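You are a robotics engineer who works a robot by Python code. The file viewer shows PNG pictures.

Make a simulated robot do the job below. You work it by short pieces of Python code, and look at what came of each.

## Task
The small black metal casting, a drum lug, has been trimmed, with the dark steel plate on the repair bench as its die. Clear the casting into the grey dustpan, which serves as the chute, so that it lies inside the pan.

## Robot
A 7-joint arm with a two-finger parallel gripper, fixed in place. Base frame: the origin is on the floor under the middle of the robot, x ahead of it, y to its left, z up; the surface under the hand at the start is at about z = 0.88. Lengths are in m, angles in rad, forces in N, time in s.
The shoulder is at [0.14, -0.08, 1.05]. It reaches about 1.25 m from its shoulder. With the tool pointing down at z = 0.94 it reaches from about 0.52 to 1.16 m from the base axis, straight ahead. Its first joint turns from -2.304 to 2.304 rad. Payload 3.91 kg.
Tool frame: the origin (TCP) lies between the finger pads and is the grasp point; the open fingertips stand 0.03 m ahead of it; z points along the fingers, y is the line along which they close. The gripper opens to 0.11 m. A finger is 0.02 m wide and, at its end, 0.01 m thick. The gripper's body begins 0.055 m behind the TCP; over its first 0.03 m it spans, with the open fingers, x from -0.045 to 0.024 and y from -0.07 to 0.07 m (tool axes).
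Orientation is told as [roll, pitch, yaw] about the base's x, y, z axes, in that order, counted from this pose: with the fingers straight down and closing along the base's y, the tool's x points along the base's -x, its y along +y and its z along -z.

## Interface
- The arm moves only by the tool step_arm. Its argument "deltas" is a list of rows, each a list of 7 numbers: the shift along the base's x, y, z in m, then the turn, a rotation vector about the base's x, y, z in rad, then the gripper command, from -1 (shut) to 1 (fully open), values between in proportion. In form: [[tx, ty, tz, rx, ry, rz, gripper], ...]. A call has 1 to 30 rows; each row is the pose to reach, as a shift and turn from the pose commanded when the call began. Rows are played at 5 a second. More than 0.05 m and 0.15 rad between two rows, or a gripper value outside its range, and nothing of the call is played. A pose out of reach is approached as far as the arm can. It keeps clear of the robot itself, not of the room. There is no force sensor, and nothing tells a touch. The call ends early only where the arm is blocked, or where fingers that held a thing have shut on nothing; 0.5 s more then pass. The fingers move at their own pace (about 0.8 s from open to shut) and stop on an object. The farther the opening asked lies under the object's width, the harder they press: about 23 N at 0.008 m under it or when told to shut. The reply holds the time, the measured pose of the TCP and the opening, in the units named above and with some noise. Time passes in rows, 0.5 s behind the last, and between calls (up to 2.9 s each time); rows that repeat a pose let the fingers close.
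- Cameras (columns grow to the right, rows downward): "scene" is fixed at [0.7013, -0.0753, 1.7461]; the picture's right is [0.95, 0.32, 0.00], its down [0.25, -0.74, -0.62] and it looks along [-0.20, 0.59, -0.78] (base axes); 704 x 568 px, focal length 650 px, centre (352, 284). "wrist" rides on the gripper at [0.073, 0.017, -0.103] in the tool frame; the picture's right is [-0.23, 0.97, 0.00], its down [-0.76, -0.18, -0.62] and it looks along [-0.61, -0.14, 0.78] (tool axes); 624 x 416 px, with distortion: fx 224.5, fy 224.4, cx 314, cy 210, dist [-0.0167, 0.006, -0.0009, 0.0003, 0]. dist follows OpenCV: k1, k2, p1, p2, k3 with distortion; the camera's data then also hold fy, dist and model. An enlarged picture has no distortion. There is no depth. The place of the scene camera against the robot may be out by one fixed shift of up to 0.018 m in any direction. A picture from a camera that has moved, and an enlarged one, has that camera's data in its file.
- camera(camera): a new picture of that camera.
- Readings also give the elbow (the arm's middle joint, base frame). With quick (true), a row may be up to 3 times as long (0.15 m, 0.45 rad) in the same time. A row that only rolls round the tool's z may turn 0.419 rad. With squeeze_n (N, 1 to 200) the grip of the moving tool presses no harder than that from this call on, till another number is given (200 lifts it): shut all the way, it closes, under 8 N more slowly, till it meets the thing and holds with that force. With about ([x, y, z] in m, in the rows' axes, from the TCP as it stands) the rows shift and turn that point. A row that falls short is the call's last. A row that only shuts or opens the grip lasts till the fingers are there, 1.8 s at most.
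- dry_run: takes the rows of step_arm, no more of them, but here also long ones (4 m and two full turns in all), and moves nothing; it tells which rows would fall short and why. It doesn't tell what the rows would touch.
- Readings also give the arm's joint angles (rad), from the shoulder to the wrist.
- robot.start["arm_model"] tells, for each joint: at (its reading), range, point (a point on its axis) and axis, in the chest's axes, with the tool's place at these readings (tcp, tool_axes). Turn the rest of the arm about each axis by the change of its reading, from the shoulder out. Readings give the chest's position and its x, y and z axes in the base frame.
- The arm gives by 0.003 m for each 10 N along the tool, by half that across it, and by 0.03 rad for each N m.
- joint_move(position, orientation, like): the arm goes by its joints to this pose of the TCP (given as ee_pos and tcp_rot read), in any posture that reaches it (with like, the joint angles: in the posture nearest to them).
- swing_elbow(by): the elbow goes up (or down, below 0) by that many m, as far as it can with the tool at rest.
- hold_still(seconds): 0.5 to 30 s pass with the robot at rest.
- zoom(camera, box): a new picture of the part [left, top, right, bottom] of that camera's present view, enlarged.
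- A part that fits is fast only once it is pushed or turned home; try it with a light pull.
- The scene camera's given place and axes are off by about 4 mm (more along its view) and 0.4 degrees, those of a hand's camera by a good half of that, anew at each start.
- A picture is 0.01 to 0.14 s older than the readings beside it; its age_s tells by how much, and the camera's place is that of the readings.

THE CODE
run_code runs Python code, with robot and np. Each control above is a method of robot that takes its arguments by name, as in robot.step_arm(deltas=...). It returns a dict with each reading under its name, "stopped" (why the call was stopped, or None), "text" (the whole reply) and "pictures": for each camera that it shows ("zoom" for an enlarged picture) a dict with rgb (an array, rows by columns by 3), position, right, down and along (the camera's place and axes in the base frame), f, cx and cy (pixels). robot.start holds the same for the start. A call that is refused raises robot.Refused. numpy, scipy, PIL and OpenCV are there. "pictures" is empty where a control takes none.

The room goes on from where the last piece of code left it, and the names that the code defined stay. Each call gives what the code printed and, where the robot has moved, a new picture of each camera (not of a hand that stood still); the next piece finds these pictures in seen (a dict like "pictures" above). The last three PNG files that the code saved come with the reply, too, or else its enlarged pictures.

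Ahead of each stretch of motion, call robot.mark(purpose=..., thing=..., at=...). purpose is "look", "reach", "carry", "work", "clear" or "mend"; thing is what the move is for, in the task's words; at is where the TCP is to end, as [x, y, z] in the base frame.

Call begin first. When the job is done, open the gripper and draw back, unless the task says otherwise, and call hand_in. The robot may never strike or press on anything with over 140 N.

Request:
begin()

```text
The code runs in /workdir/runs/start0.
clock: 0.0
ee_pos: [0.3834, 0.5003, 1.1732]
tcp_rot: [-0.001, 0.0, 0.001]
grip_width: 0.1101
joint angles: [-1.178, 0.227, -0.005, 1.82, 0.0, 1.094, 1.173]
elbow: [0.2008, 0.0707, 1.5678]
chest position: [0.1405, 0.0, 1.0502]
chest axes: [[1.0, -0.0004, 0.0], [0.0004, 1.0, 0.0], [0.0, 0.0, 1.0]]
at 0 s; pictures: scene, wrist
```

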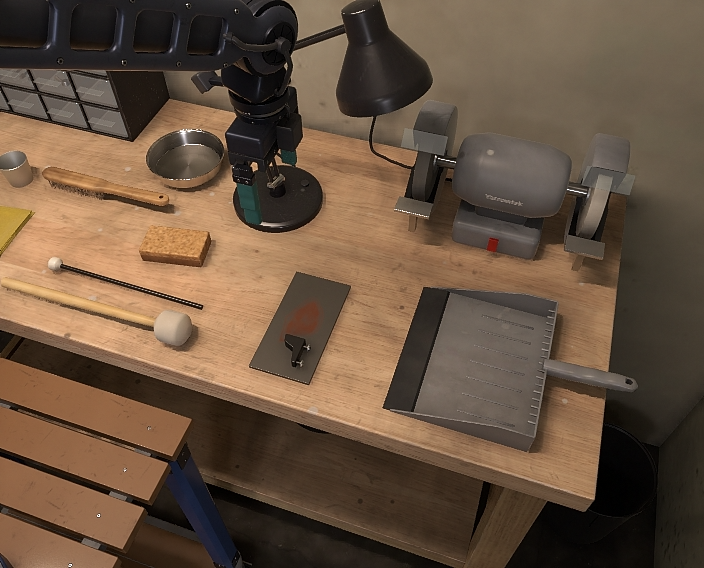

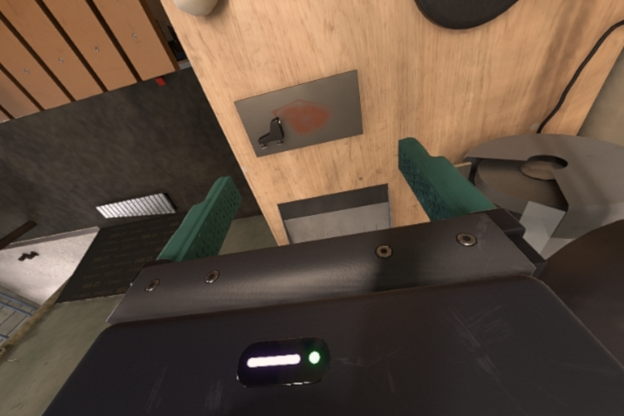

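```python
from PIL import Image
print(robot.start.keys())
for k,p in robot.start['pictures'].items():
    print(k,{a:b for a,b in p.items() if a!='rgb'})
print(robot.start['arm_model'])
z1=robot.zoom(camera='scene',box=[240,295,360,395])['pictures']['zoom']
z2=robot.zoom(camera='wrist',box=[225,90,335,170])['pictures']['zoom']
z3=robot.zoom(camera='scene',box=[370,260,650,480])['pictures']['zoom']
for z in (z1,z2,z3): print(z['rgb'].shape,{a:b for a,b in z.items() if a!='rgb'})
```

```text
dict_keys(['stopped', 'text', 'clock', 'ee_pos', 'tcp_rot', 'grip_width', 'joint angles', 'elbow', 'chest position', 'chest axes', 'pictures', 'arm_model'])
scene {'position': array([ 0.7013, -0.0753,  1.7461]), 'right': array([0.9474, 0.3202, 0.    ]), 'down': array([ 0.2513, -0.7436, -0.6196]), 'along': array([-0.1984,  0.587 , -0.7849]), 'f': 650.1, 'cx': 352.0, 'cy': 284.0, 'age_s': 0.08}
wrist {'position': array([0.3102, 0.5163, 1.2744]), 'right': array([0.2279, 0.9737, 0.0024]), 'down': array([ 0.7609, -0.1797,  0.6234]), 'along': array([ 0.6075, -0.1403, -0.7818]), 'f': 224.5, 'cx': 314.0, 'cy': 210.0, 'fy': 224.4, 'dist': array([-0.0167,  0.006 , -0.0009,  0.0003,  0.    ]), 'model': 'radial', 'age_s': 0.102}
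{'at': [-1.17845, 0.22654, -0.00524, 1.82038, 0.00052, 1.09432, 1.17321], 'range': [[-2.25147, 2.25147], [-1.46608, 2.05949], [-2.56563, 2.56563], [0.03491, 2.56563], [-2.86234, 2.86234], [-2.00713, 2.00713], [-3.00197, 3.00197]], 'point': [[0.0, -0.08, -0.1698], [0.0, -0.08, 0.0002], [0.0139, -0.0463, 0.1583], [0.0632, 0.0723, 0.5172], [0.1261, 0.222, 0.4836], [0.2431, 0.5001, 0.328], [0.2431, 0.5001, 0.258]], 'axis': [[0.0, 0.0, -1.0], [-0.924, 0.3824, 0.0], [0.0859, 0.2075, 0.9744], [-0.922, 0.3871, -0.0012], [0.3446, 0.8193, -0.4583], [-0.9219, 0.3874, -0.0007], [0.0008, 0.0, -1.0]], 'slides': [False, False, False, False, False, False, False], 'tcp': [0.2433, 0.5001, 0.123], 'tool_axes': [[-1.0, 0.0002, -0.0008], [0.0002, 1.0, 0.0], [0.0008, 0.0, -1.0]]}
(568, 704, 3) {'position': array([ 0.7013, -0.0753,  1.7461]), 'right': array([0.9474, 0.3202, 0.    ]), 'down': array([ 0.2513, -0.7436, -0.6196]), 'along': array([-0.1984,  0.587 , -0.7849]), 'f': 3692.6, 'cx': 647.4, 'cy': -62.5, 'age_s': 0.08}
(414, 624, 3) {'position': array([0.3102, 0.5163, 1.2744]), 'right': array([0.2279, 0.9737, 0.0024]), 'down': array([ 0.7609, -0.1797,  0.6234]), 'along': array([ 0.6075, -0.1403, -0.7818]), 'f': 1152.3, 'cx': 487.6, 'cy': 619.0, 'age_s': 0.102}
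(568, 704, 3) {'position': array([ 0.7013, -0.0753,  1.7461]), 'right': array([0.9474, 0.3202, 0.    ]), 'down': array([ 0.2513, -0.7436, -0.6196]), 'along': array([-0.1984,  0.587 , -0.7849]), 'f': 1634.6, 'cx': -45.3, 'cy': 67.8, 'age_s': 0.08}
at 0 s; pictures: 002_zoom.png, 003_zoom.png, 004_zoom.png
```

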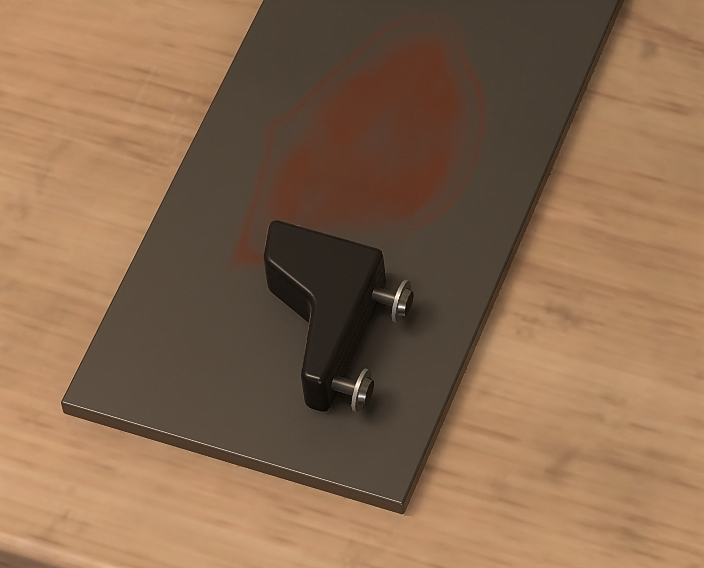

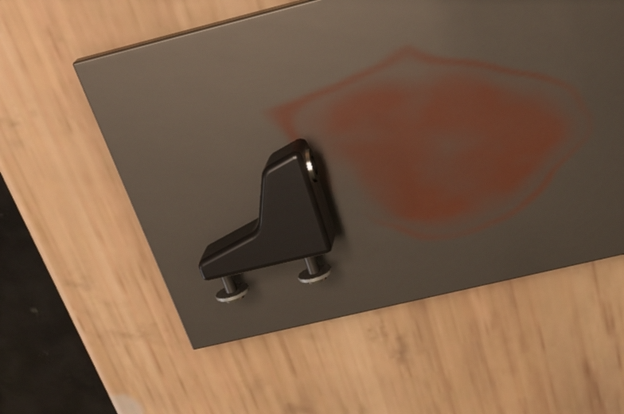

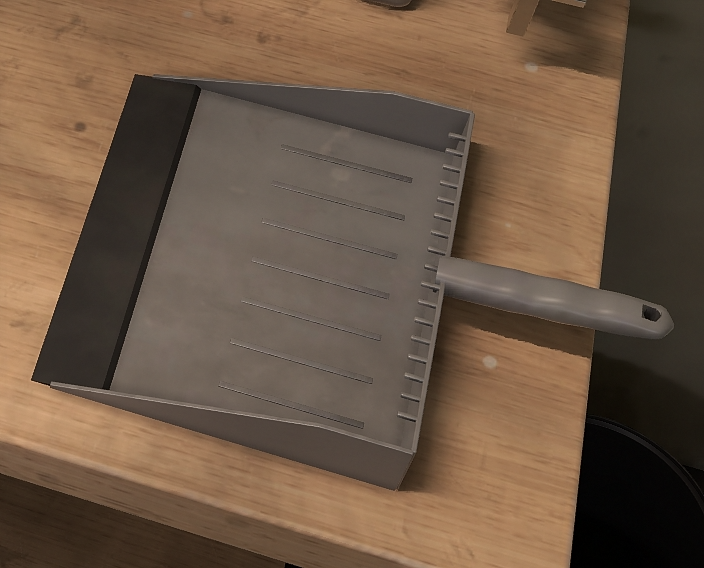

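```python
import cv2
def ray(p,u,v):
    if 'dist' in p:
        K=np.array([[p['f'],0,p['cx']],[0,p['fy'],p['cy']],[0,0,1]])
        x,y=cv2.undistortPoints(np.array([[[u,v]]],float),K,np.array(p['dist']))[0,0]
    else:
        x=(u-p['cx'])/p['f'];y=(v-p['cy'])/p['f']
    d=x*np.array(p['right'])+y*np.array(p['down'])+np.array(p['along'])
    return np.array(p['position']),d/np.linalg.norm(d)
def onz(p,u,v,z):
    o,d=ray(p,u,v);return o+d*(z-o[2])/d[2]
def tri(*obs):
    A=np.zeros((3,3));b=np.zeros(3);rs=[ray(*o) for o in obs]
    for o,d in rs:
        M=np.eye(3)-np.outer(d,d);A+=M;b+=M@o
    X=np.linalg.solve(A,b)
    return X,[np.linalg.norm(np.cross(X-o,d)) for o,d in rs]
def proj(p,X):
    d=np.array(X)-p['position'];c=np.array([d@p['right'],d@p['down'],d@p['along']])
    if 'dist' in p:
        K=np.array([[p['f'],0,p['cx']],[0,p['fy'],p['cy']],[0,0,1]])
        return cv2.projectPoints(c[None],np.zeros(3),np.zeros(3),K,np.array(p['dist']))[0][0,0]
    return np.array([p['cx']+p['f']*c[0]/c[2],p['cy']+p['f']*c[1]/c[2]])
np.set_printoptions(precision=4,suppress=True)
S=robot.start['pictures']['scene'];W=robot.start['pictures']['wrist']
print('plate NL',tri((z1,62,402),(z2,74,63)))
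print('plate NR',tri((z1,404,503),(z2,194,349)))
print('plate FL',tri((S,297,272),(W,357,70)))
print('plate FR',tri((S,351,286),(W,363,134)))
print('lug tip top',tri((z1,272,222),(z2,298,155)))
print('lug base far top',tri((z1,381,251),(z2,330,250)))
print('lug base near top',tri((z1,324,378),(z2,206,279)))
print('washer1',tri((z1,402,301),(z2,315,277)))
print('washer2',tri((z1,361,391),(z2,232,295)))
print('pan lip far',tri((z3,135,75),(W,388,184)))
print('pan lip near',tri((z3,32,380),(W,278,204)))
for z in (0.875,0.88,0.885):
    print(z,onz(z1,62,402,z),onz(z2,74,63,z),onz(z1,404,503,z),onz(z2,194,349,z))
for uv in [(135,75),(32,380),(200,90),(110,388),(398,489),(445,152)]:
    print(uv,onz(z3,*uv,0.88))
```

```text
plate NL (array([0.3746, 0.37  , 0.8722]), [np.float64(0.006437740123253013), np.float64(0.0064377401232530015)])
plate NR (array([0.4759, 0.3697, 0.8725]), [np.float64(0.005968258578709197), np.float64(0.005968258578709198)])
plate FL (array([0.3751, 0.5753, 0.8638]), [np.float64(0.004744066868138293), np.float64(0.004744066868138312)])
plate FR (array([0.4769, 0.5738, 0.8672]), [np.float64(0.0037168061948379123), np.float64(0.003716806194837721)])
lug tip top (array([0.4133, 0.4339, 0.8877]), [np.float64(0.00530855200611096), np.float64(0.005308552006110879)])
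lug base far top (array([0.4457, 0.4343, 0.8876]), [np.float64(0.005379261037414135), np.float64(0.005379261037414234)])
lug base near top (array([0.4457, 0.3901, 0.8893]), [np.float64(0.006073356785104675), np.float64(0.006073356785104721)])
washer1 (array([0.4556, 0.4246, 0.8814]), [np.float64(0.005097393531189836), np.float64(0.005097393531189627)])
washer2 (array([0.4553, 0.3939, 0.8818]), [np.float64(0.005308236386339298), np.float64(0.005308236386339144)])
pan lip far (array([0.5967, 0.6147, 0.8655]), [np.float64(0.0019303471919272187), np.float64(0.0019303471919273557)])
pan lip near (array([0.5955, 0.3696, 0.8661]), [np.float64(0.004315995155444945), np.float64(0.004315995155444886)])
0.875 [0.3813 0.3716 0.875 ] [0.3686 0.3677 0.875 ] [0.4811 0.3723 0.875 ] [0.4699 0.3673 0.875 ]
0.88 [0.3831 0.3691 0.88  ] [0.3679 0.3696 0.88  ] [0.4824 0.3697 0.88  ] [0.4679 0.3692 0.88  ]
0.885 [0.385  0.3665 0.885 ] [0.3672 0.3714 0.885 ] [0.4837 0.3671 0.885 ] [0.4659 0.3711 0.885 ]
(135, 75) [0.5993 0.6054 0.88  ]
(32, 380) [0.6    0.3659 0.88  ]
(200, 90) [0.6436 0.607  0.88  ]
(110, 388) [0.6448 0.3755 0.88  ]
(398, 489) [0.8143 0.3669 0.88  ]
(445, 152) [0.806  0.6083 0.88  ]
at 0 s; pictures: none, as the robot has not moved
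```

```python
for z in (1.05,1.1,1.15,1.2,1.25,1.3):
    c=onz(S,384,86,z);r=np.linalg.norm(onz(S,337,100,z)-onz(S,431,72,z))/2
    print(z,c,round(r,3),proj(W,c),proj(W,c-[0,r,0]))
print('grinder',onz(S,452,240,0.87),onz(S,538,260,0.87),onz(S,395,209,0.95),onz(S,603,255,0.95))
p0=np.array(robot.start['ee_pos'])
def row(p,g,p0=p0,r=(0,0,0)): return [*map(float,np.array(p)-p0),*r,g]
print(robot.dry_run(deltas=[row([0.432,0.411,0.98],0.4),row([0.432,0.411,0.90],0.4),row([0.432,0.411,0.97],0.4),row([0.72,0.48,0.97],0.4),row([0.72,0.48,0.90],0.4)])['text'])
zz=robot.zoom(camera='wrist',box=[380,100,624,330])
zz=robot.zoom(camera='scene',box=[180,0,460,240])
```

```text
1.05 [0.4347 0.8929 1.05  ] 0.096 [779.29    76.2415] [632.1023 108.7384]
1.1 [0.4539 0.8234 1.1   ] 0.089 [732.6336 140.4165] [596.1568 165.2033]
1.15 [0.473  0.7538 1.15  ] 0.082 [683.6531 214.5019] [554.0425 233.1518]
1.2 [0.4922 0.6843 1.2   ] 0.075 [628.4797 304.5056] [502.1471 317.2845]
1.25 [0.5113 0.6147 1.25  ] 0.068 [561.237  419.0996] [435.8757 423.7754]
1.3 [0.5305 0.5452 1.3   ] 0.061 [475.2636 575.708 ] [349.532  566.4806]
grinder [0.6191 0.7343 0.87  ] [0.7742 0.7365 0.87  ] [0.5175 0.6991 0.95  ] [0.8655 0.7066 0.95  ]
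every row is in reach
at 0 s; pictures: scene, wrist, 006_zoom.png, 007_zoom.png
```

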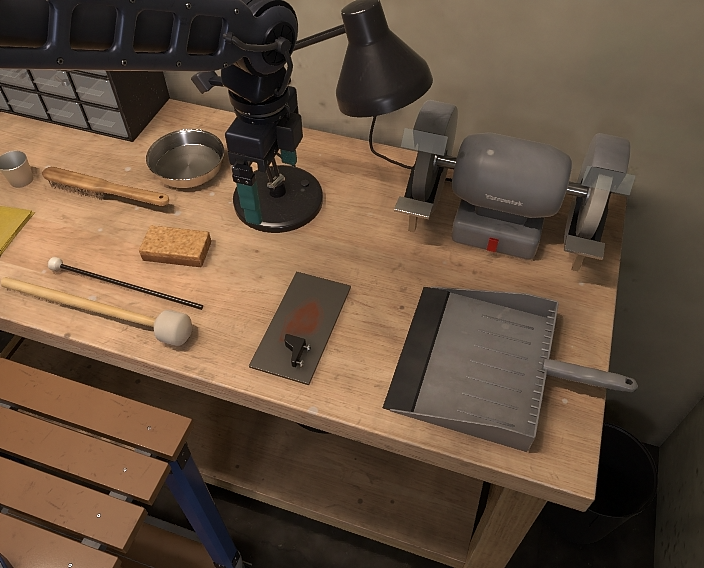

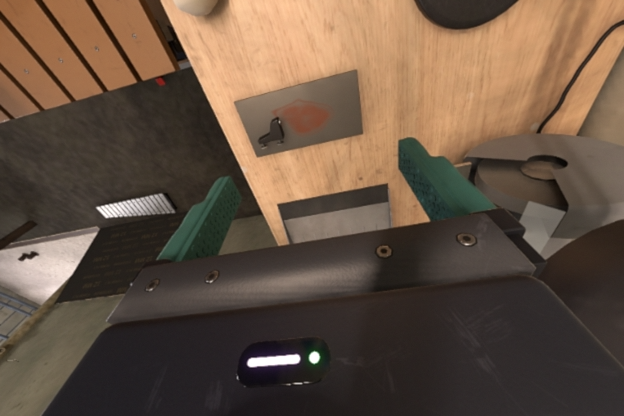

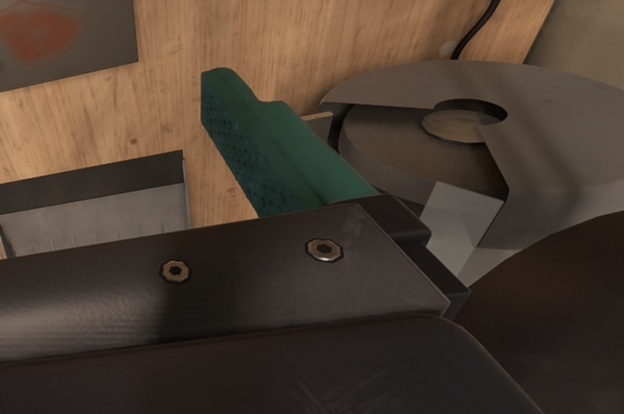

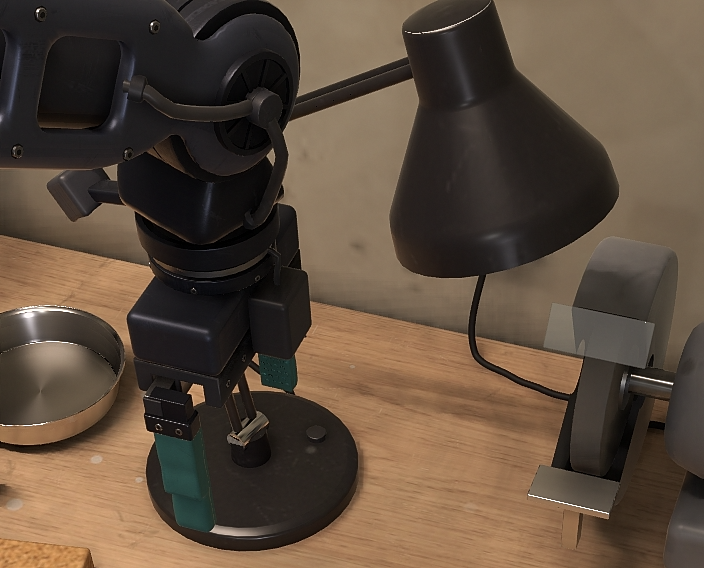

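```python
def ease(t): return t*t*(3-2*t)
def gcmd(w): return float(np.clip(w/0.11*2-1,-1,1))
cmd=p0.copy(); g_now=1.0
def go(target,n,g=None,**kw):
    global cmd,g_now
    target=np.array(target,float); g=g_now if g is None else g
    rows=[[*map(float,(target-cmd)*ease(i/n)),0,0,0,float(g_now+(g-g_now)*min(1,1.5*i/n))] for i in range(1,n+1)]
    r=robot.step_arm(deltas=rows,**kw); cmd=target; g_now=g
    print(r['text']); return r
robot.mark(purpose='reach',thing='the black casting (drum lug)',at=[0.432,0.411,0.965])
r1=go([0.432,0.411,0.965],9,gcmd(0.074))
W1=r1['pictures']['wrist']
c=proj(W1,[0.43,0.411,0.88]);print(c)
z4=robot.zoom(camera='wrist',box=[int(c[0]-90),int(c[1]-65),int(c[0]+90),int(c[1]+55)])['pictures']['zoom']
```

```text
clock: 2.4
ee_pos: [0.4312, 0.4104, 0.9647]
tcp_rot: [-0.001, 0.0, 0.001]
grip_width: 0.0741
joint angles: [-1.052, 0.363, -0.021, 2.129, 0.012, 0.651, 1.025]
elbow: [0.2571, 0.1246, 1.5387]
joints allow a turn about the tool's z of: [2.967, -5.061]
chest position: [0.1405, 0.0, 1.0502]
chest axes: [[1.0, -0.0004, 0.0], [0.0004, 1.0, 0.0], [0.0, 0.0, 1.0]]
Traceback (most recent call last):
  File "code4", line 13, in <module>
    W1=r1['pictures']['wrist']
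       ~~~~~~~~~~~~~~^^^^^^^^^
KeyError: 'wrist'
at 2 s; pictures: scene, wrist
```

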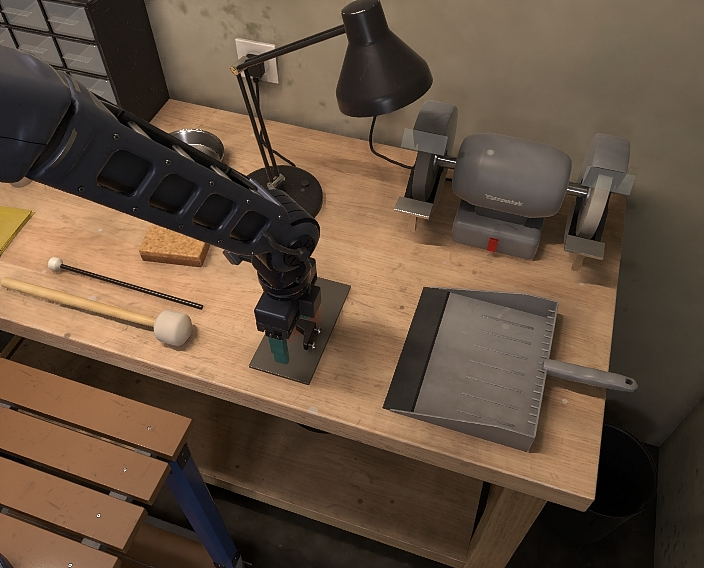

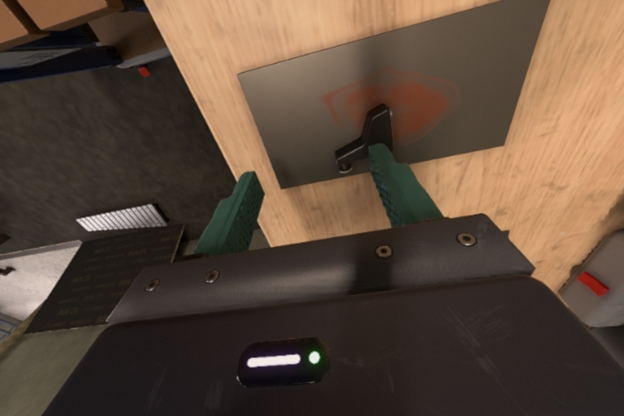

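```python
W1=seen['wrist'];S1=seen['scene']
print({a:b for a,b in W1.items() if a!='rgb'})
print('plate NL',tri((W1,238,74),(z2,74,63)))
print('plate NR',tri((W1,281,189),(z2,194,349)))
print('plate FR',tri((W1,505,146),(W,363,134)))
z4=robot.zoom(camera='wrist',box=[300,90,435,180])['pictures']['zoom']
z5=robot.zoom(camera='wrist',box=[200,50,440,210])['pictures']['zoom']
z6=robot.zoom(camera='scene',box=[240,295,360,395])['pictures']['zoom']
```

```text
{'position': array([0.3604, 0.4266, 1.0667]), 'right': array([ 0.2282,  0.9736, -0.0007]), 'down': array([ 0.7619, -0.1781,  0.6228]), 'along': array([ 0.6062, -0.1426, -0.7825]), 'f': 224.5, 'cx': 314.0, 'cy': 210.0, 'fy': 224.4, 'dist': array([-0.0167,  0.006 , -0.0009,  0.0003,  0.    ]), 'model': 'radial', 'age_s': 0.074}
plate NL (array([0.3725, 0.3581, 0.849 ]), [np.float64(7.74908477335407e-06), np.float64(7.749084773431354e-06)])
plate NR (array([0.4633, 0.3725, 0.893 ]), [np.float64(0.00149467304096128), np.float64(0.0014946730409611823)])
plate FR (array([0.4694, 0.5684, 0.8834]), [np.float64(0.0019322828079839471), np.float64(0.0019322828079838008)])
at 3 s; pictures: 011_zoom.png, 012_zoom.png, 013_zoom.png
```

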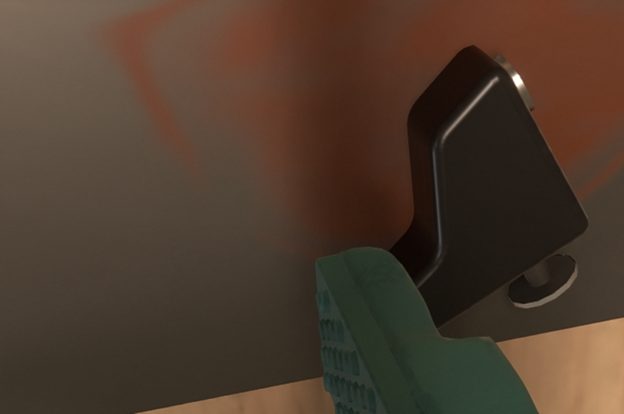

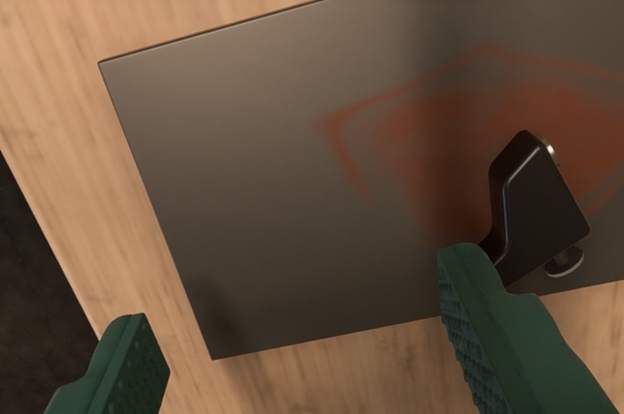

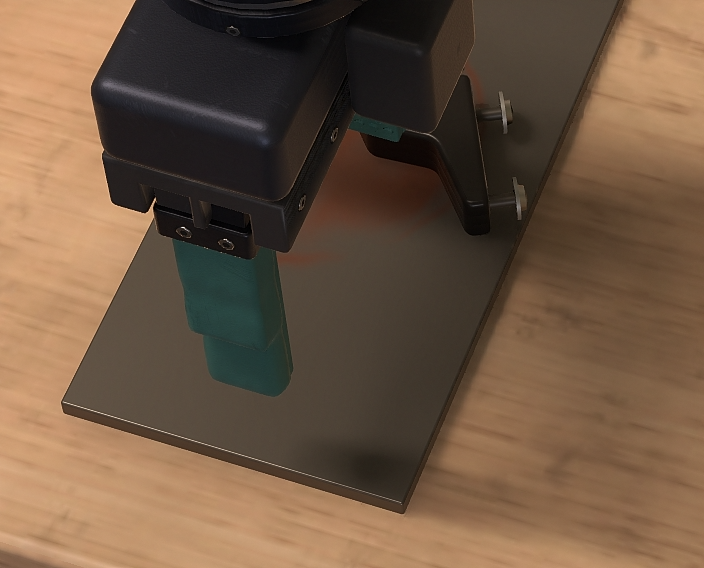

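```python
a=robot.camera(camera='wrist');print(a['text'])
z7=robot.zoom(camera='scene',box=[260,270,370,360])['pictures']['zoom']
h=robot.hold_still(seconds=1.0);print(h['text'])
z8=robot.zoom(camera='scene',box=[260,270,370,360])['pictures']['zoom']
z9=robot.zoom(camera='wrist',box=[340,80,475,170])['pictures']['zoom']
```

```text
taken
clock: 3.6
ee_pos: [0.4314, 0.4103, 0.9647]
tcp_rot: [-0.001, 0.0, 0.001]
grip_width: 0.0741
joint angles: [-1.052, 0.363, -0.021, 2.128, 0.012, 0.651, 1.025]
elbow: [0.2571, 0.1246, 1.5387]
chest position: [0.1405, 0.0, 1.0502]
chest axes: [[1.0, -0.0004, 0.0], [0.0004, 1.0, 0.0], [0.0, 0.0, 1.0]]
at 4 s; pictures: scene, wrist, 015_zoom.png, 017_zoom.png, 018_zoom.png
```

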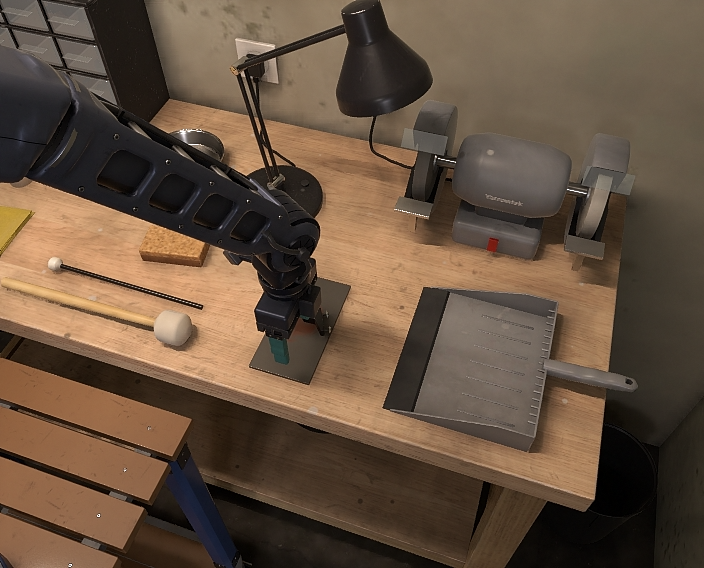

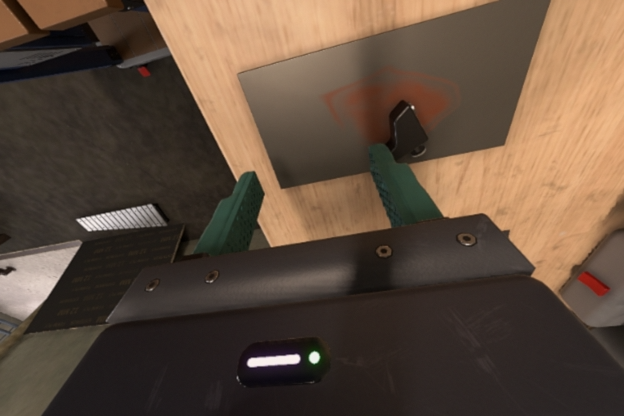

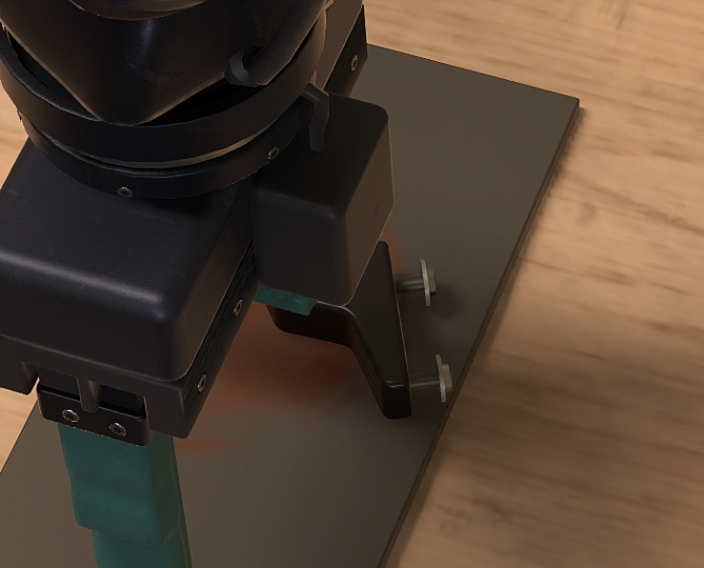

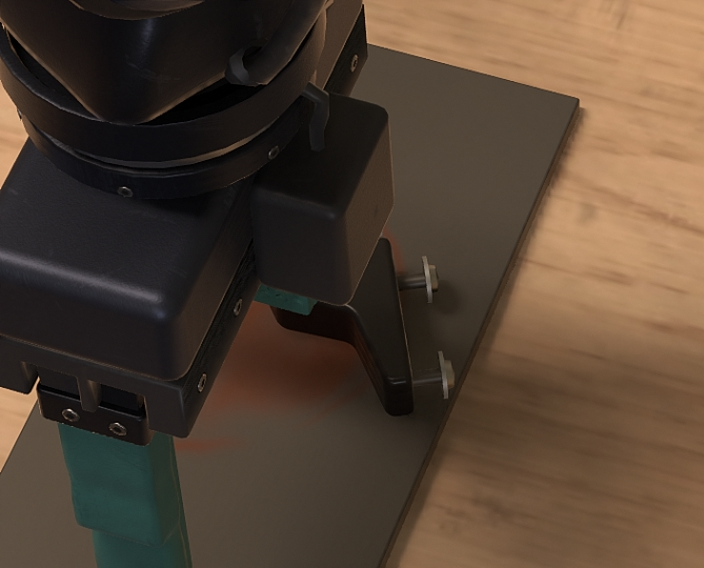

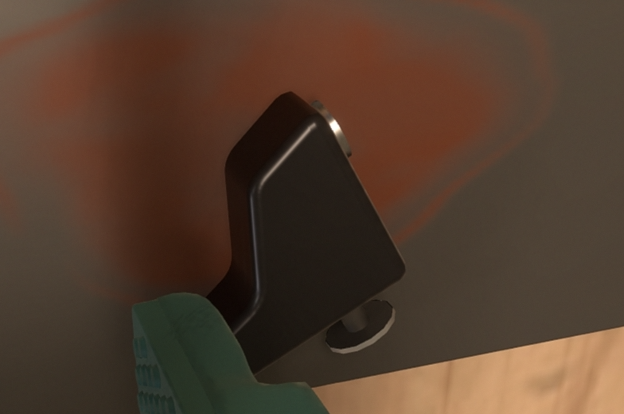

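```python
from scipy.optimize import least_squares
za=robot.zoom(camera='wrist',box=[340,80,475,170])['pictures']['zoom']
zb=robot.zoom(camera='wrist',box=[400,0,624,170])['pictures']['zoom']
zc=robot.zoom(camera='scene',box=[260,270,370,360])['pictures']['zoom']
for z in (z5,z9,za,zb): print(z['position'],z['along'],z['right'])
print('diff',np.abs(zc['rgb'].astype(float)-z8['rgb'])[230:420,350:470].mean(),np.abs(z7['rgb'].astype(float)-z8['rgb'])[230:420,350:470].mean())
for z in (0.87,0.875,0.88,0.885,0.89):
    A=[onz(z2,74,63,z),onz(z2,194,349,z),onz(W,363,134,z)]
    B=[onz(z5,98,63,z),onz(z5,213,359,z),onz(W1,505,146,z)]
    print(z,[ (a-b)[:2] for a,b in zip(A,B)],'w',np.linalg.norm(A[0]-A[1]).round(4),np.linalg.norm(B[0]-B[1]).round(4),'l',np.linalg.norm(A[2]-A[1]).round(4),np.linalg.norm(B[2]-B[1]).round(4))
# finger in scene
for dx in(-0.01,0.01): print(proj(z6,[0.4314+dx,0.4103-0.047,0.9347]))
for s in(-1,1):
  for dx in(-0.01,0.01): print(s,dx,proj(z5,[0.4314+dx,0.4103+s*0.037,0.9347]))
```

```text
[0.3606 0.4265 1.0666] [ 0.6062 -0.1428 -0.7824] [ 0.2283  0.9736 -0.0008]
[0.3605 0.4266 1.0667] [ 0.6062 -0.1429 -0.7824] [ 0.2283  0.9736 -0.0009]
[0.3605 0.4266 1.0667] [ 0.6062 -0.1429 -0.7824] [ 0.2283  0.9736 -0.0009]
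[0.3605 0.4266 1.0667] [ 0.6062 -0.1429 -0.7824] [ 0.2283  0.9736 -0.0009]
diff 0.7926169590643275 4.281461988304094
0.87 [array([-0.002,  0.002]), array([-0.0058,  0.0014]), array([-0.0069, -0.008 ])] w 0.1025 0.1063 l 0.2052 0.2147
0.875 [array([-0.0025,  0.0023]), array([-0.0048,  0.0017]), array([-0.0058, -0.0048])] w 0.1012 0.1036 l 0.2027 0.2092
0.88 [array([-0.0029,  0.0026]), array([-0.0039,  0.002 ]), array([-0.0048, -0.0016])] w 0.0999 0.1009 l 0.2001 0.2038
0.885 [array([-0.0034,  0.0028]), array([-0.0029,  0.0023]), array([-0.0038,  0.0016])] w 0.0987 0.0982 l 0.1976 0.1983
0.89 [array([-0.0038,  0.0031]), array([-0.0019,  0.0025]), array([-0.0028,  0.0048])] w 0.0974 0.0955 l 0.1951 0.1929
[162.4794 350.5949]
[234.415  371.9485]
-1 -0.01 [149.1549 310.6722]
-1 0.01 [176.7981 373.3821]
1 -0.01 [440.406  247.3882]
1 0.01 [446.3413 319.6815]
at 4 s; pictures: 020_zoom.png, 021_zoom.png, 022_zoom.png
```

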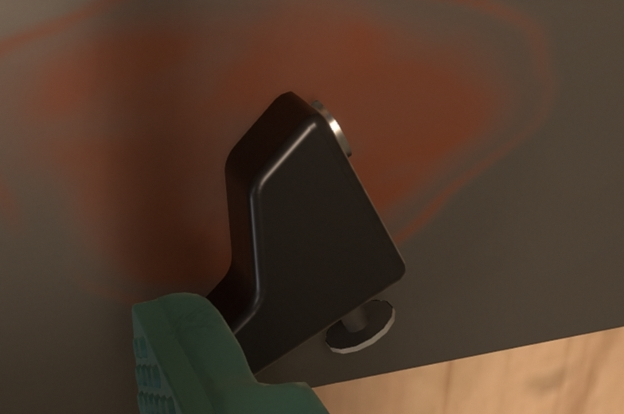

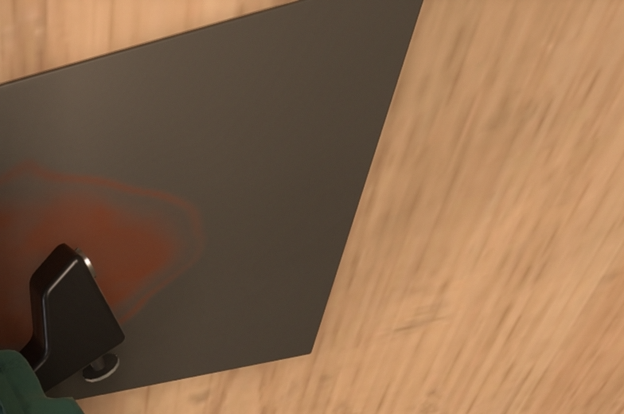

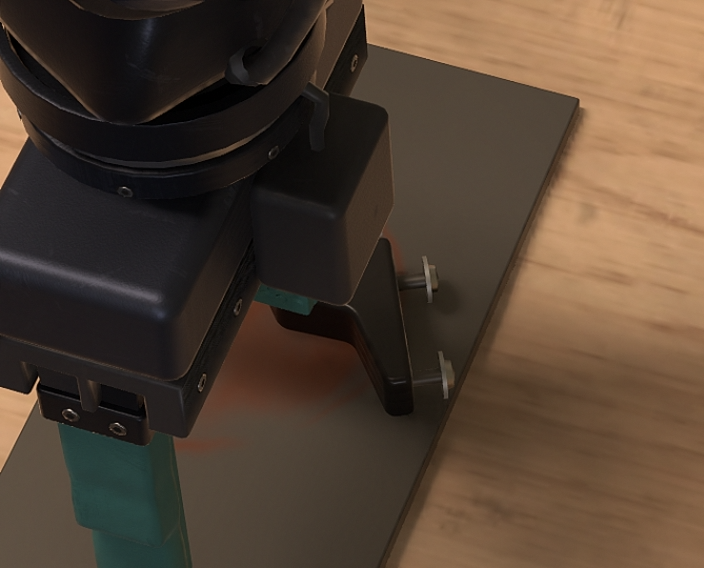

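```python
def sh(p,s):
    q=dict(p);q['position']=np.array(p['position'])+s;return q
def perp(p,u,v,X):
    o,d=ray(p,u,v);e=X-o;return e-d*(e@d)
def res(x):
    s=x[:3];z=x[3];P=[np.array([x[4+2*i],x[5+2*i],z]) for i in range(3)]
    r=[]
    for X,ow,o0,os_ in zip(P,[(z5,98,63),(z5,213,359),(zb,312,353)],[(z2,74,63),(z2,194,349),(W,363,134)],[(z6,62,402),(z6,404,503),(zc,579,98)]):
        r+=[perp(*ow,X),0.7*perp(*o0,X),perp(sh(os_[0],s),*os_[1:],X)]
    r.append(perp(sh(z6,s),248,388,np.array([0.4314,0.4103-0.046,0.9350])))
    return np.concatenate(r)
f=least_squares(res,[0,0,0,0.88,0.37,0.37,0.47,0.37,0.47,0.57]);print(f.x,np.abs(f.fun).max())
s=f.x[:3];zp=f.x[3]
zcs=sh(zc,s);z1s=sh(z1,s)
print('far base top',tri((zcs,388,239),(za,404,272)))
print('washer far',tri((zcs,428,279),(za,361,327)))
print('shoulder bottom',tri((zcs,274,326),(za,227,160)))
# height from vertical edges
for h in (0.014,0.016,0.018,0.02):
    print(h,'tip',onz(zcs,399,381,zp+h),onz(zcs,401,415,zp),'| nose',onz(za,318,115,zp+h),onz(za,289,91,zp))
h=0.017
pts=dict(nose_far=onz(za,318,115,zp+h),nose_near=onz(za,252,186,zp+h),base_far=onz(za,407,273,zp+h),base_mid=onz(za,256,374,zp+h),base_far_s=onz(zcs,390,238,zp+h),tip_r=onz(zcs,411,379,zp+h),tip_l=onz(zcs,387,382,zp+h))
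for k,v in pts.items():print(k,v)
for a,b in(('base_mid','base_far'),('tip_r','base_far_s'),('nose_far','base_far')):
    d=pts[b]-pts[a];print(a,b,np.degrees(np.arctan2(d[1],d[0])),np.linalg.norm(d))
z3s=sh(z3,s)
for uv in [(135,75),(32,380),(200,90),(110,388),(398,489),(445,152)]:
    print(uv,onz(z3s,*uv,zp-0.004))
for t in (0.003,0.004,0.005,0.006): print(t,onz(z1s,404,503,zp),onz(z1s,404,514,zp-t))
```

```text
[-0.0165  0.0056 -0.0037  0.8856  0.3697  0.3698  0.4677  0.37    0.4682
  0.5671] 0.001696649386821116
far base top (array([0.4408, 0.4952, 0.9034]), [np.float64(0.00038981337781561866), np.float64(0.00038981337781573787)])
washer far (array([0.4528, 0.4915, 0.8965]), [np.float64(0.00030925231935507904), np.float64(0.00030925231935504565)])
shoulder bottom (array([0.4199, 0.4695, 0.8917]), [np.float64(0.0006318867697190083), np.float64(0.0006318867697189892)])
0.014 tip [0.4575 0.4583 0.8996] [0.4578 0.4576 0.8856] | nose [0.414  0.4817 0.8996] [0.4137 0.4817 0.8856]
0.016 tip [0.4581 0.457  0.9016] [0.4578 0.4576 0.8856] | nose [0.4134 0.4811 0.9016] [0.4137 0.4817 0.8856]
0.018 tip [0.4586 0.4558 0.9036] [0.4578 0.4576 0.8856] | nose [0.4128 0.4804 0.9036] [0.4137 0.4817 0.8856]
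0.02 tip [0.4591 0.4545 0.9056] [0.4578 0.4576 0.8856] | nose [0.4121 0.4798 0.9056] [0.4137 0.4817 0.8856]
nose_far [0.4131 0.4807 0.9026]
nose_near [0.4214 0.4711 0.9026]
base_far [0.4413 0.4957 0.9026]
base_mid [0.4542 0.4714 0.9026]
base_far_s [0.441  0.4967 0.9026]
tip_r [0.4609 0.4579 0.9026]
tip_l [0.4556 0.4552 0.9026]
base_mid base_far 117.96956790310111 0.02743516909499333
tip_r base_far_s 117.19280759324148 0.043605247019523063
nose_far base_far 27.850080136241402 0.03193591507799651
(135, 75) [0.5833 0.6068 0.8816]
(32, 380) [0.5841 0.3688 0.8816]
(200, 90) [0.6275 0.6084 0.8816]
(110, 388) [0.6286 0.3784 0.8816]
(398, 489) [0.7971 0.3697 0.8816]
(445, 152) [0.7888 0.6097 0.8816]
0.003 [0.4682 0.3705 0.8856] [0.4686 0.3689 0.8826]
0.004 [0.4682 0.3705 0.8856] [0.4684 0.3694 0.8816]
0.005 [0.4682 0.3705 0.8856] [0.4681 0.37   0.8806]
0.006 [0.4682 0.3705 0.8856] [0.4679 0.3705 0.8796]
at 4 s; pictures: none, as the robot has not moved
```

```python
yaw=np.radians(27.6)
G=np.array([0.4445,0.4735,0.919])
robot.mark(purpose='reach',thing='the black casting (drum lug)',at=G.tolist())
n=9;rows=[]
for i in range(1,n+1):
    a=ease(min(1,i/6)); b=ease(np.clip((i-3.5)/(n-3.5),0,1))
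    d=G-cmd
    rows.append([float(d[0]*a),float(d[1]*a),float(d[2]*b),0,0,float(yaw*a),g_now])
r=robot.step_arm(deltas=rows);cmd=G.copy();print(r['text'])
zd=robot.zoom(camera='wrist',box=[220,110,420,243])['pictures']['zoom']
ze=robot.zoom(camera='scene',box=[260,270,370,360])['pictures']['zoom']
```

```text
clock: 6.0
ee_pos: [0.4446, 0.4743, 0.9183]
tcp_rot: [-0.004, 0.001, 0.481]
grip_width: 0.0741
joint angles: [-0.995, 0.511, 0.089, 2.002, -0.077, 0.635, 0.654]
elbow: [0.3017, 0.1764, 1.4984]
joints allow a turn about the tool's z of: [3.316, -4.538]
chest position: [0.1406, 0.0, 1.0502]
chest axes: [[1.0, -0.0004, -0.0001], [0.0004, 1.0, 0.0], [0.0001, 0.0, 1.0]]
at 6 s; pictures: scene, wrist, 024_zoom.png, 025_zoom.png
```

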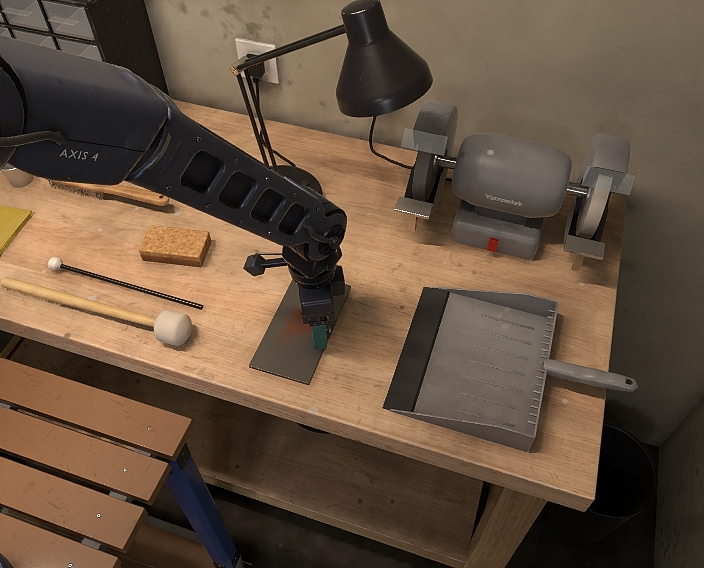

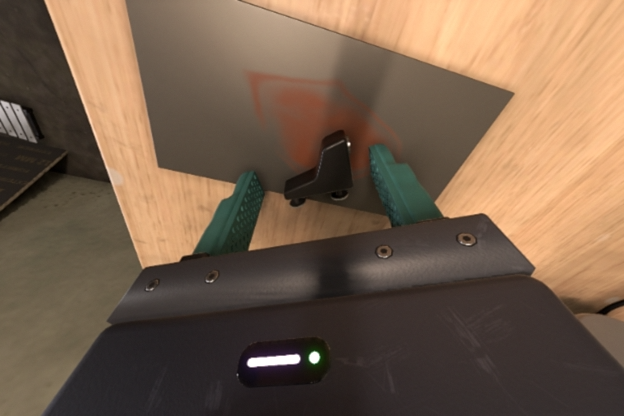

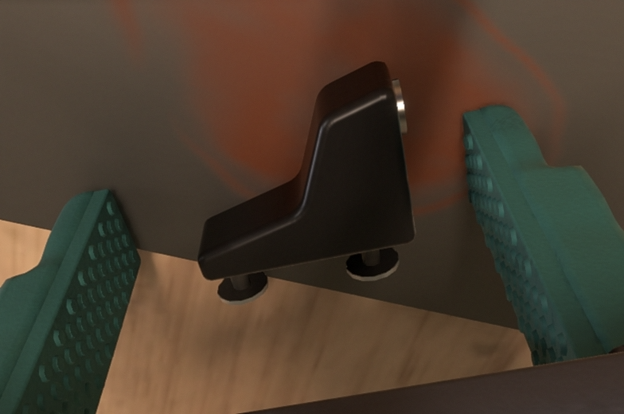

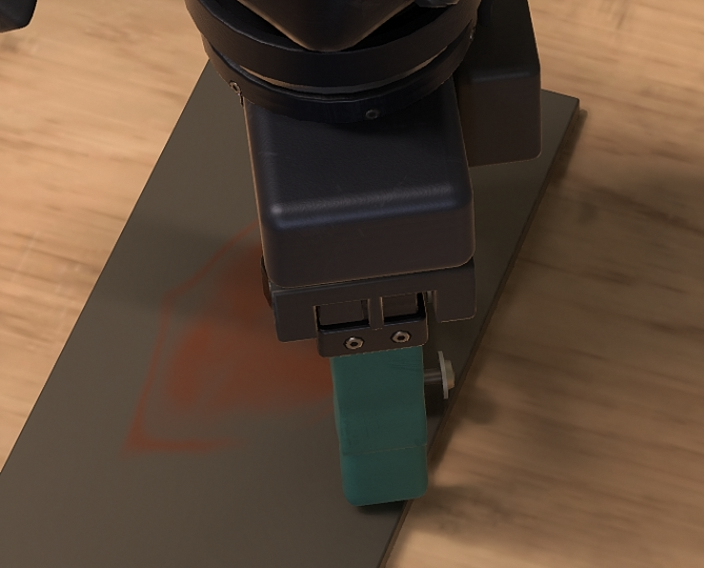

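```python
r=robot.step_arm(deltas=[[0,0,0,0,0,0,-1]]);g_now=-1;print(r['text'])
zd=robot.zoom(camera='wrist',box=[220,110,420,243])['pictures']['zoom']
# pan floor height from the far wall's foot and the side walls
for z in (0.882,0.886,0.89):
    print(z,[onz(z3s,*uv,z) for uv in [(135,75),(194,86),(200,90),(445,152),(320,280)]])
```

```text
clock: 7.1
ee_pos: [0.4447, 0.4744, 0.918]
tcp_rot: [-0.004, 0.001, 0.481]
grip_width: 0.0452
joint angles: [-0.995, 0.511, 0.091, 2.002, -0.077, 0.634, 0.654]
elbow: [0.3017, 0.1764, 1.4984]
joints allow a turn about the tool's z of: [3.316, -4.538]
chest position: [0.1405, 0.0, 1.0502]
chest axes: [[1.0, -0.0004, 0.0], [0.0004, 1.0, 0.0], [0.0, 0.0, 1.0]]
0.882 [array([0.5834, 0.6065, 0.882 ]), array([0.6229, 0.6101, 0.882 ]), array([0.6275, 0.6081, 0.882 ]), array([0.7888, 0.6094, 0.882 ]), array([0.7304, 0.4891, 0.882 ])]
0.886 [array([0.5839, 0.6034, 0.886 ]), array([0.6232, 0.6069, 0.886 ]), array([0.6277, 0.6049, 0.886 ]), array([0.7883, 0.6063, 0.886 ]), array([0.7302, 0.4865, 0.886 ])]
0.89 [array([0.5843, 0.6002, 0.89  ]), array([0.6235, 0.6038, 0.89  ]), array([0.628 , 0.6018, 0.89  ]), array([0.7878, 0.6031, 0.89  ]), array([0.73  , 0.4839, 0.89  ])]
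at 7 s; pictures: scene, wrist, 028_zoom.png
```

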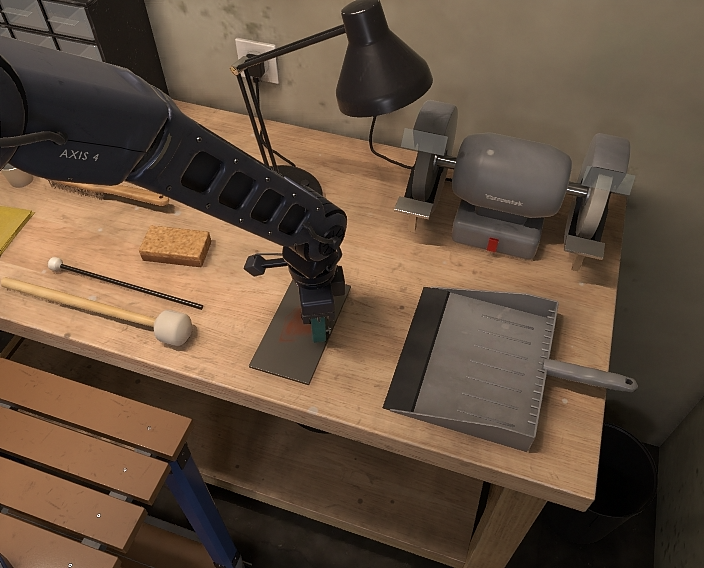

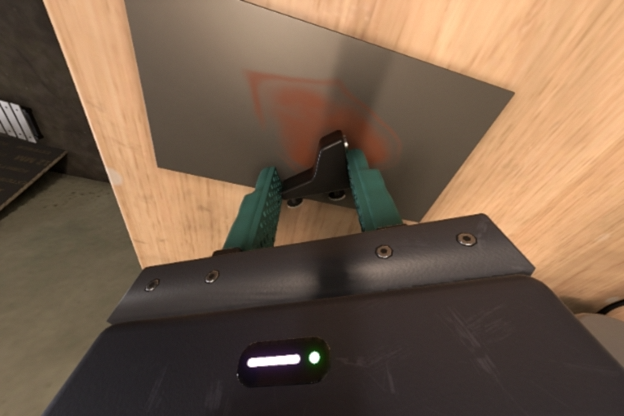

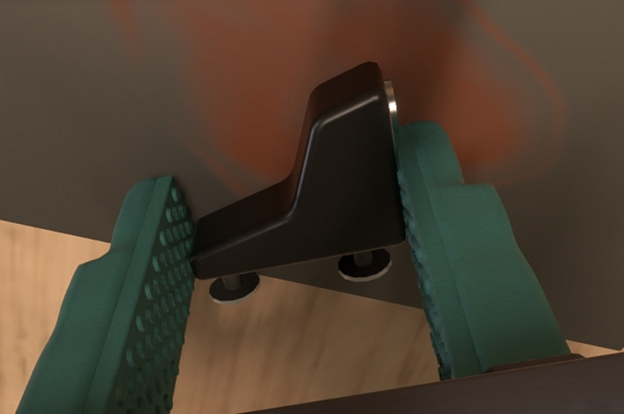

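```python
P=np.array([0.718,0.486,0.919])
robot.mark(purpose='carry',thing='the black casting (drum lug) into the grey dustpan',at=P.tolist())
n=14;rows=[];d=P-cmd
for i in range(1,n+1):
    t=i/n
    a=ease(np.clip((t-0.1)/0.78,0,1))
    up=0.055*ease(min(1,t/0.32))*ease(min(1,(1-t)/0.38))
    rows.append([float(d[0]*a),float(d[1]*a),float(d[2]*a+up),0,0,0,-1])
print(np.linalg.norm(np.diff(np.array(rows)[:,:3],axis=0),axis=1).max())
r=robot.step_arm(deltas=rows);cmd=P.copy();print(r['text'])
zf=robot.zoom(camera='wrist',box=[220,110,420,243])['pictures']['zoom']
zg=robot.zoom(camera='scene',box=[370,260,650,480])['pictures']['zoom']
zh=robot.zoom(camera='scene',box=[430,325,540,415])['pictures']['zoom']
```

```text
0.037339278913852934
clock: 10.4
ee_pos: [0.7174, 0.4855, 0.9195]
tcp_rot: [-0.002, 0.001, 0.481]
grip_width: 0.0452
joint angles: [-0.738, 0.75, 0.058, 1.532, -0.054, 0.864, 0.333]
elbow: [0.4351, 0.1942, 1.4139]
joints allow a turn about the tool's z of: [3.316, -4.014]
chest position: [0.1406, 0.0, 1.0502]
chest axes: [[1.0, -0.0004, -0.0001], [0.0004, 1.0, 0.0], [0.0001, 0.0, 1.0]]
at 10 s; pictures: scene, wrist, 031_zoom.png, 032_zoom.png, 033_zoom.png
```

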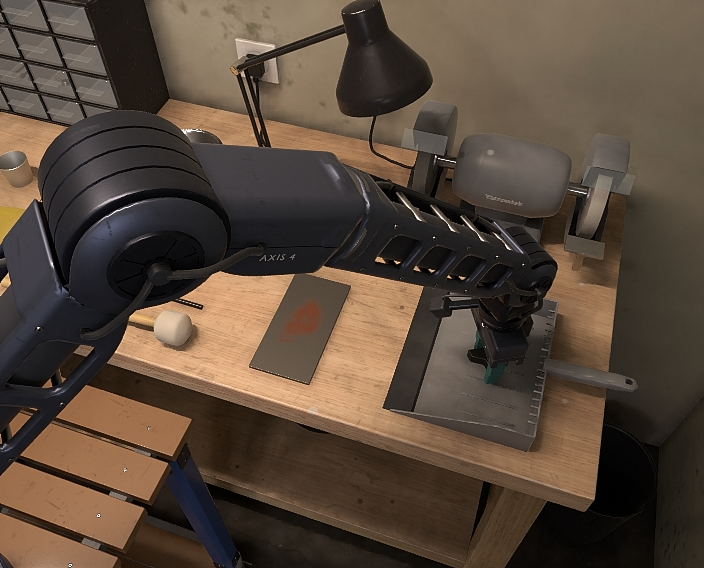

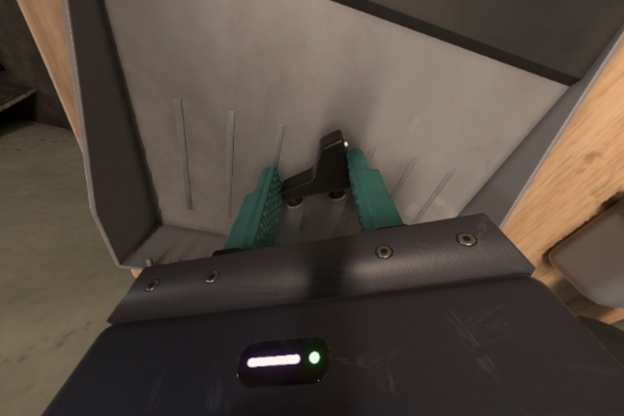

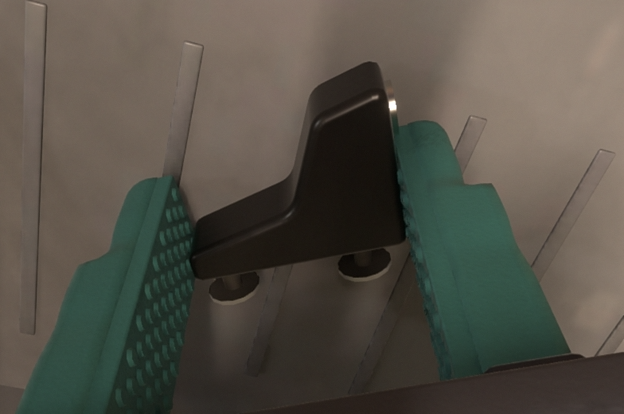

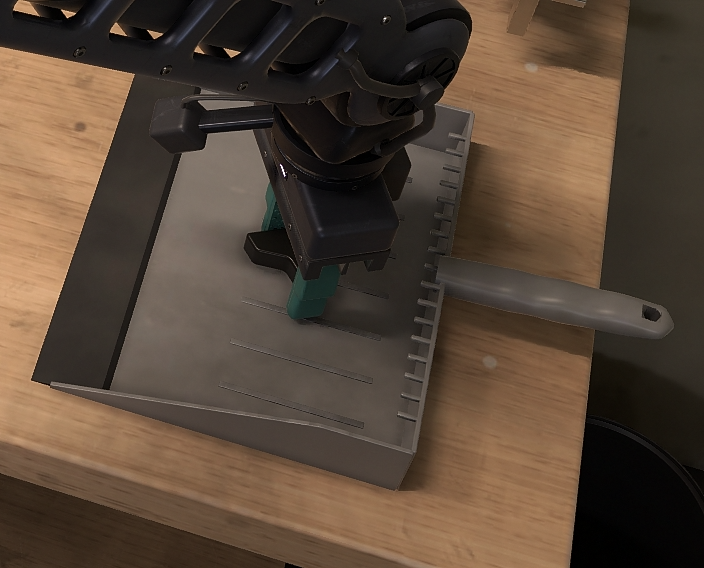

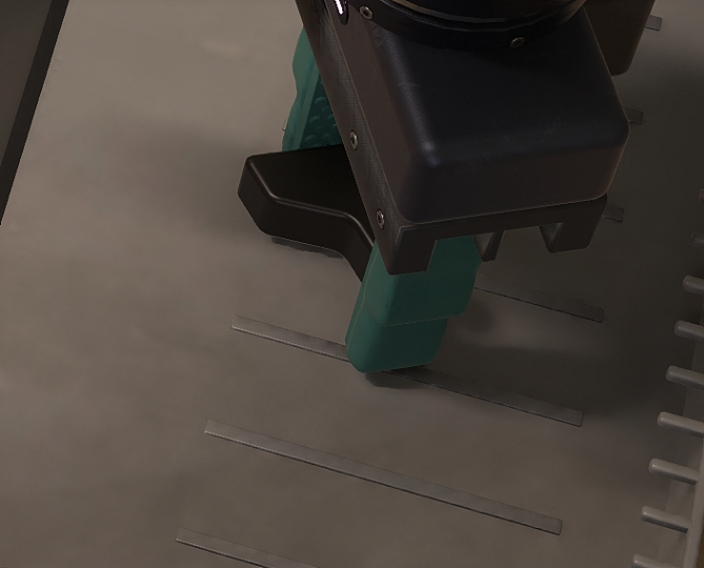

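```python
zhs=sh(zh,s)
print(tri((zf,36,3),(zhs,207,427)))
print(tri((zf,27,333),(zhs,561,526)))
print(tri((zf,193,43),(zhs,234,322)))
print('lug nose bottom far',tri((zf,372,62),(zhs,238,194)))
print('lug nose bottom near',tri((zf,311,91),(zhs,263,233)))
print('lug nose top far',tri((zf,384,93),(zhs,248,157)))
print('finger tip',tri((zf,174,177),(zhs,347,356)))
```

```text
(array([0.6899, 0.4283, 0.8876]), [np.float64(0.0014578105980194815), np.float64(0.0014578105980196227)])
(array([0.7718, 0.4285, 0.8883]), [np.float64(0.0003904023741116145), np.float64(0.00039040237411179773)])
(array([0.6895, 0.4571, 0.8892]), [np.float64(0.0012490353948772573), np.float64(0.0012490353948774405)])
lug nose bottom far (array([0.6827, 0.4891, 0.8949]), [np.float64(0.0014020842549266471), np.float64(0.0014020842549265708)])
lug nose bottom near (array([0.6907, 0.4799, 0.8953]), [np.float64(0.0012401822172593247), np.float64(0.0012401822172595934)])
lug nose top far (array([0.6825, 0.4896, 0.9105]), [np.float64(0.001138175104103337), np.float64(0.0011381751041034125)])
finger tip (array([0.7172, 0.4572, 0.8894]), [np.float64(0.0018747130711670617), np.float64(0.001874713071167014)])
at 10 s; pictures: none, as the robot has not moved
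```

```python
robot.mark(purpose='carry',thing='the black casting (drum lug) into the grey dustpan',at=[0.718,0.486,0.915])
r=robot.step_arm(deltas=[[0,0,-0.004,0,0,0,-1]]);cmd=cmd+[0,0,-0.004];print(r['ee_pos'],r['grip_width'],r['stopped'])
E=np.array([0.68,0.46,1.07]);d=E-cmd;g=gcmd(0.08)
robot.mark(purpose='clear',thing='the black casting (drum lug)',at=E.tolist())
rows=[[0,0,0,0,0,0,g]];n=7
for i in range(1,n+1):
    t=i/n;a=ease(np.clip((t-0.3)/0.7,0,1))
    rows.append([float(d[0]*a),float(d[1]*a),float(d[2]*ease(t)),0,0,0,float(g+(1-g)*min(1,1.5*t))])
r=robot.step_arm(deltas=rows);cmd=E;print(r['text'])
zg=robot.zoom(camera='scene',box=[370,260,650,480])['pictures']['zoom']
zi=robot.zoom(camera='wrist',box=[190,60,460,240])['pictures']['zoom']
```

```text
[0.7182, 0.4844, 0.9157] 0.0452 None
clock: 13.5
ee_pos: [0.6808, 0.4594, 1.0683]
tcp_rot: [0.0, -0.004, 0.483]
grip_width: 0.1101
joint angles: [-0.733, 0.534, 0.072, 1.581, -0.045, 1.026, 0.335]
elbow: [0.3722, 0.1344, 1.4911]
joints allow a turn about the tool's z of: [3.491, -4.014]
chest position: [0.1405, 0.0, 1.0502]
chest axes: [[1.0, -0.0004, 0.0], [0.0004, 1.0, 0.0], [0.0, 0.0, 1.0]]
at 13 s; pictures: scene, wrist, 037_zoom.png, 038_zoom.png
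```

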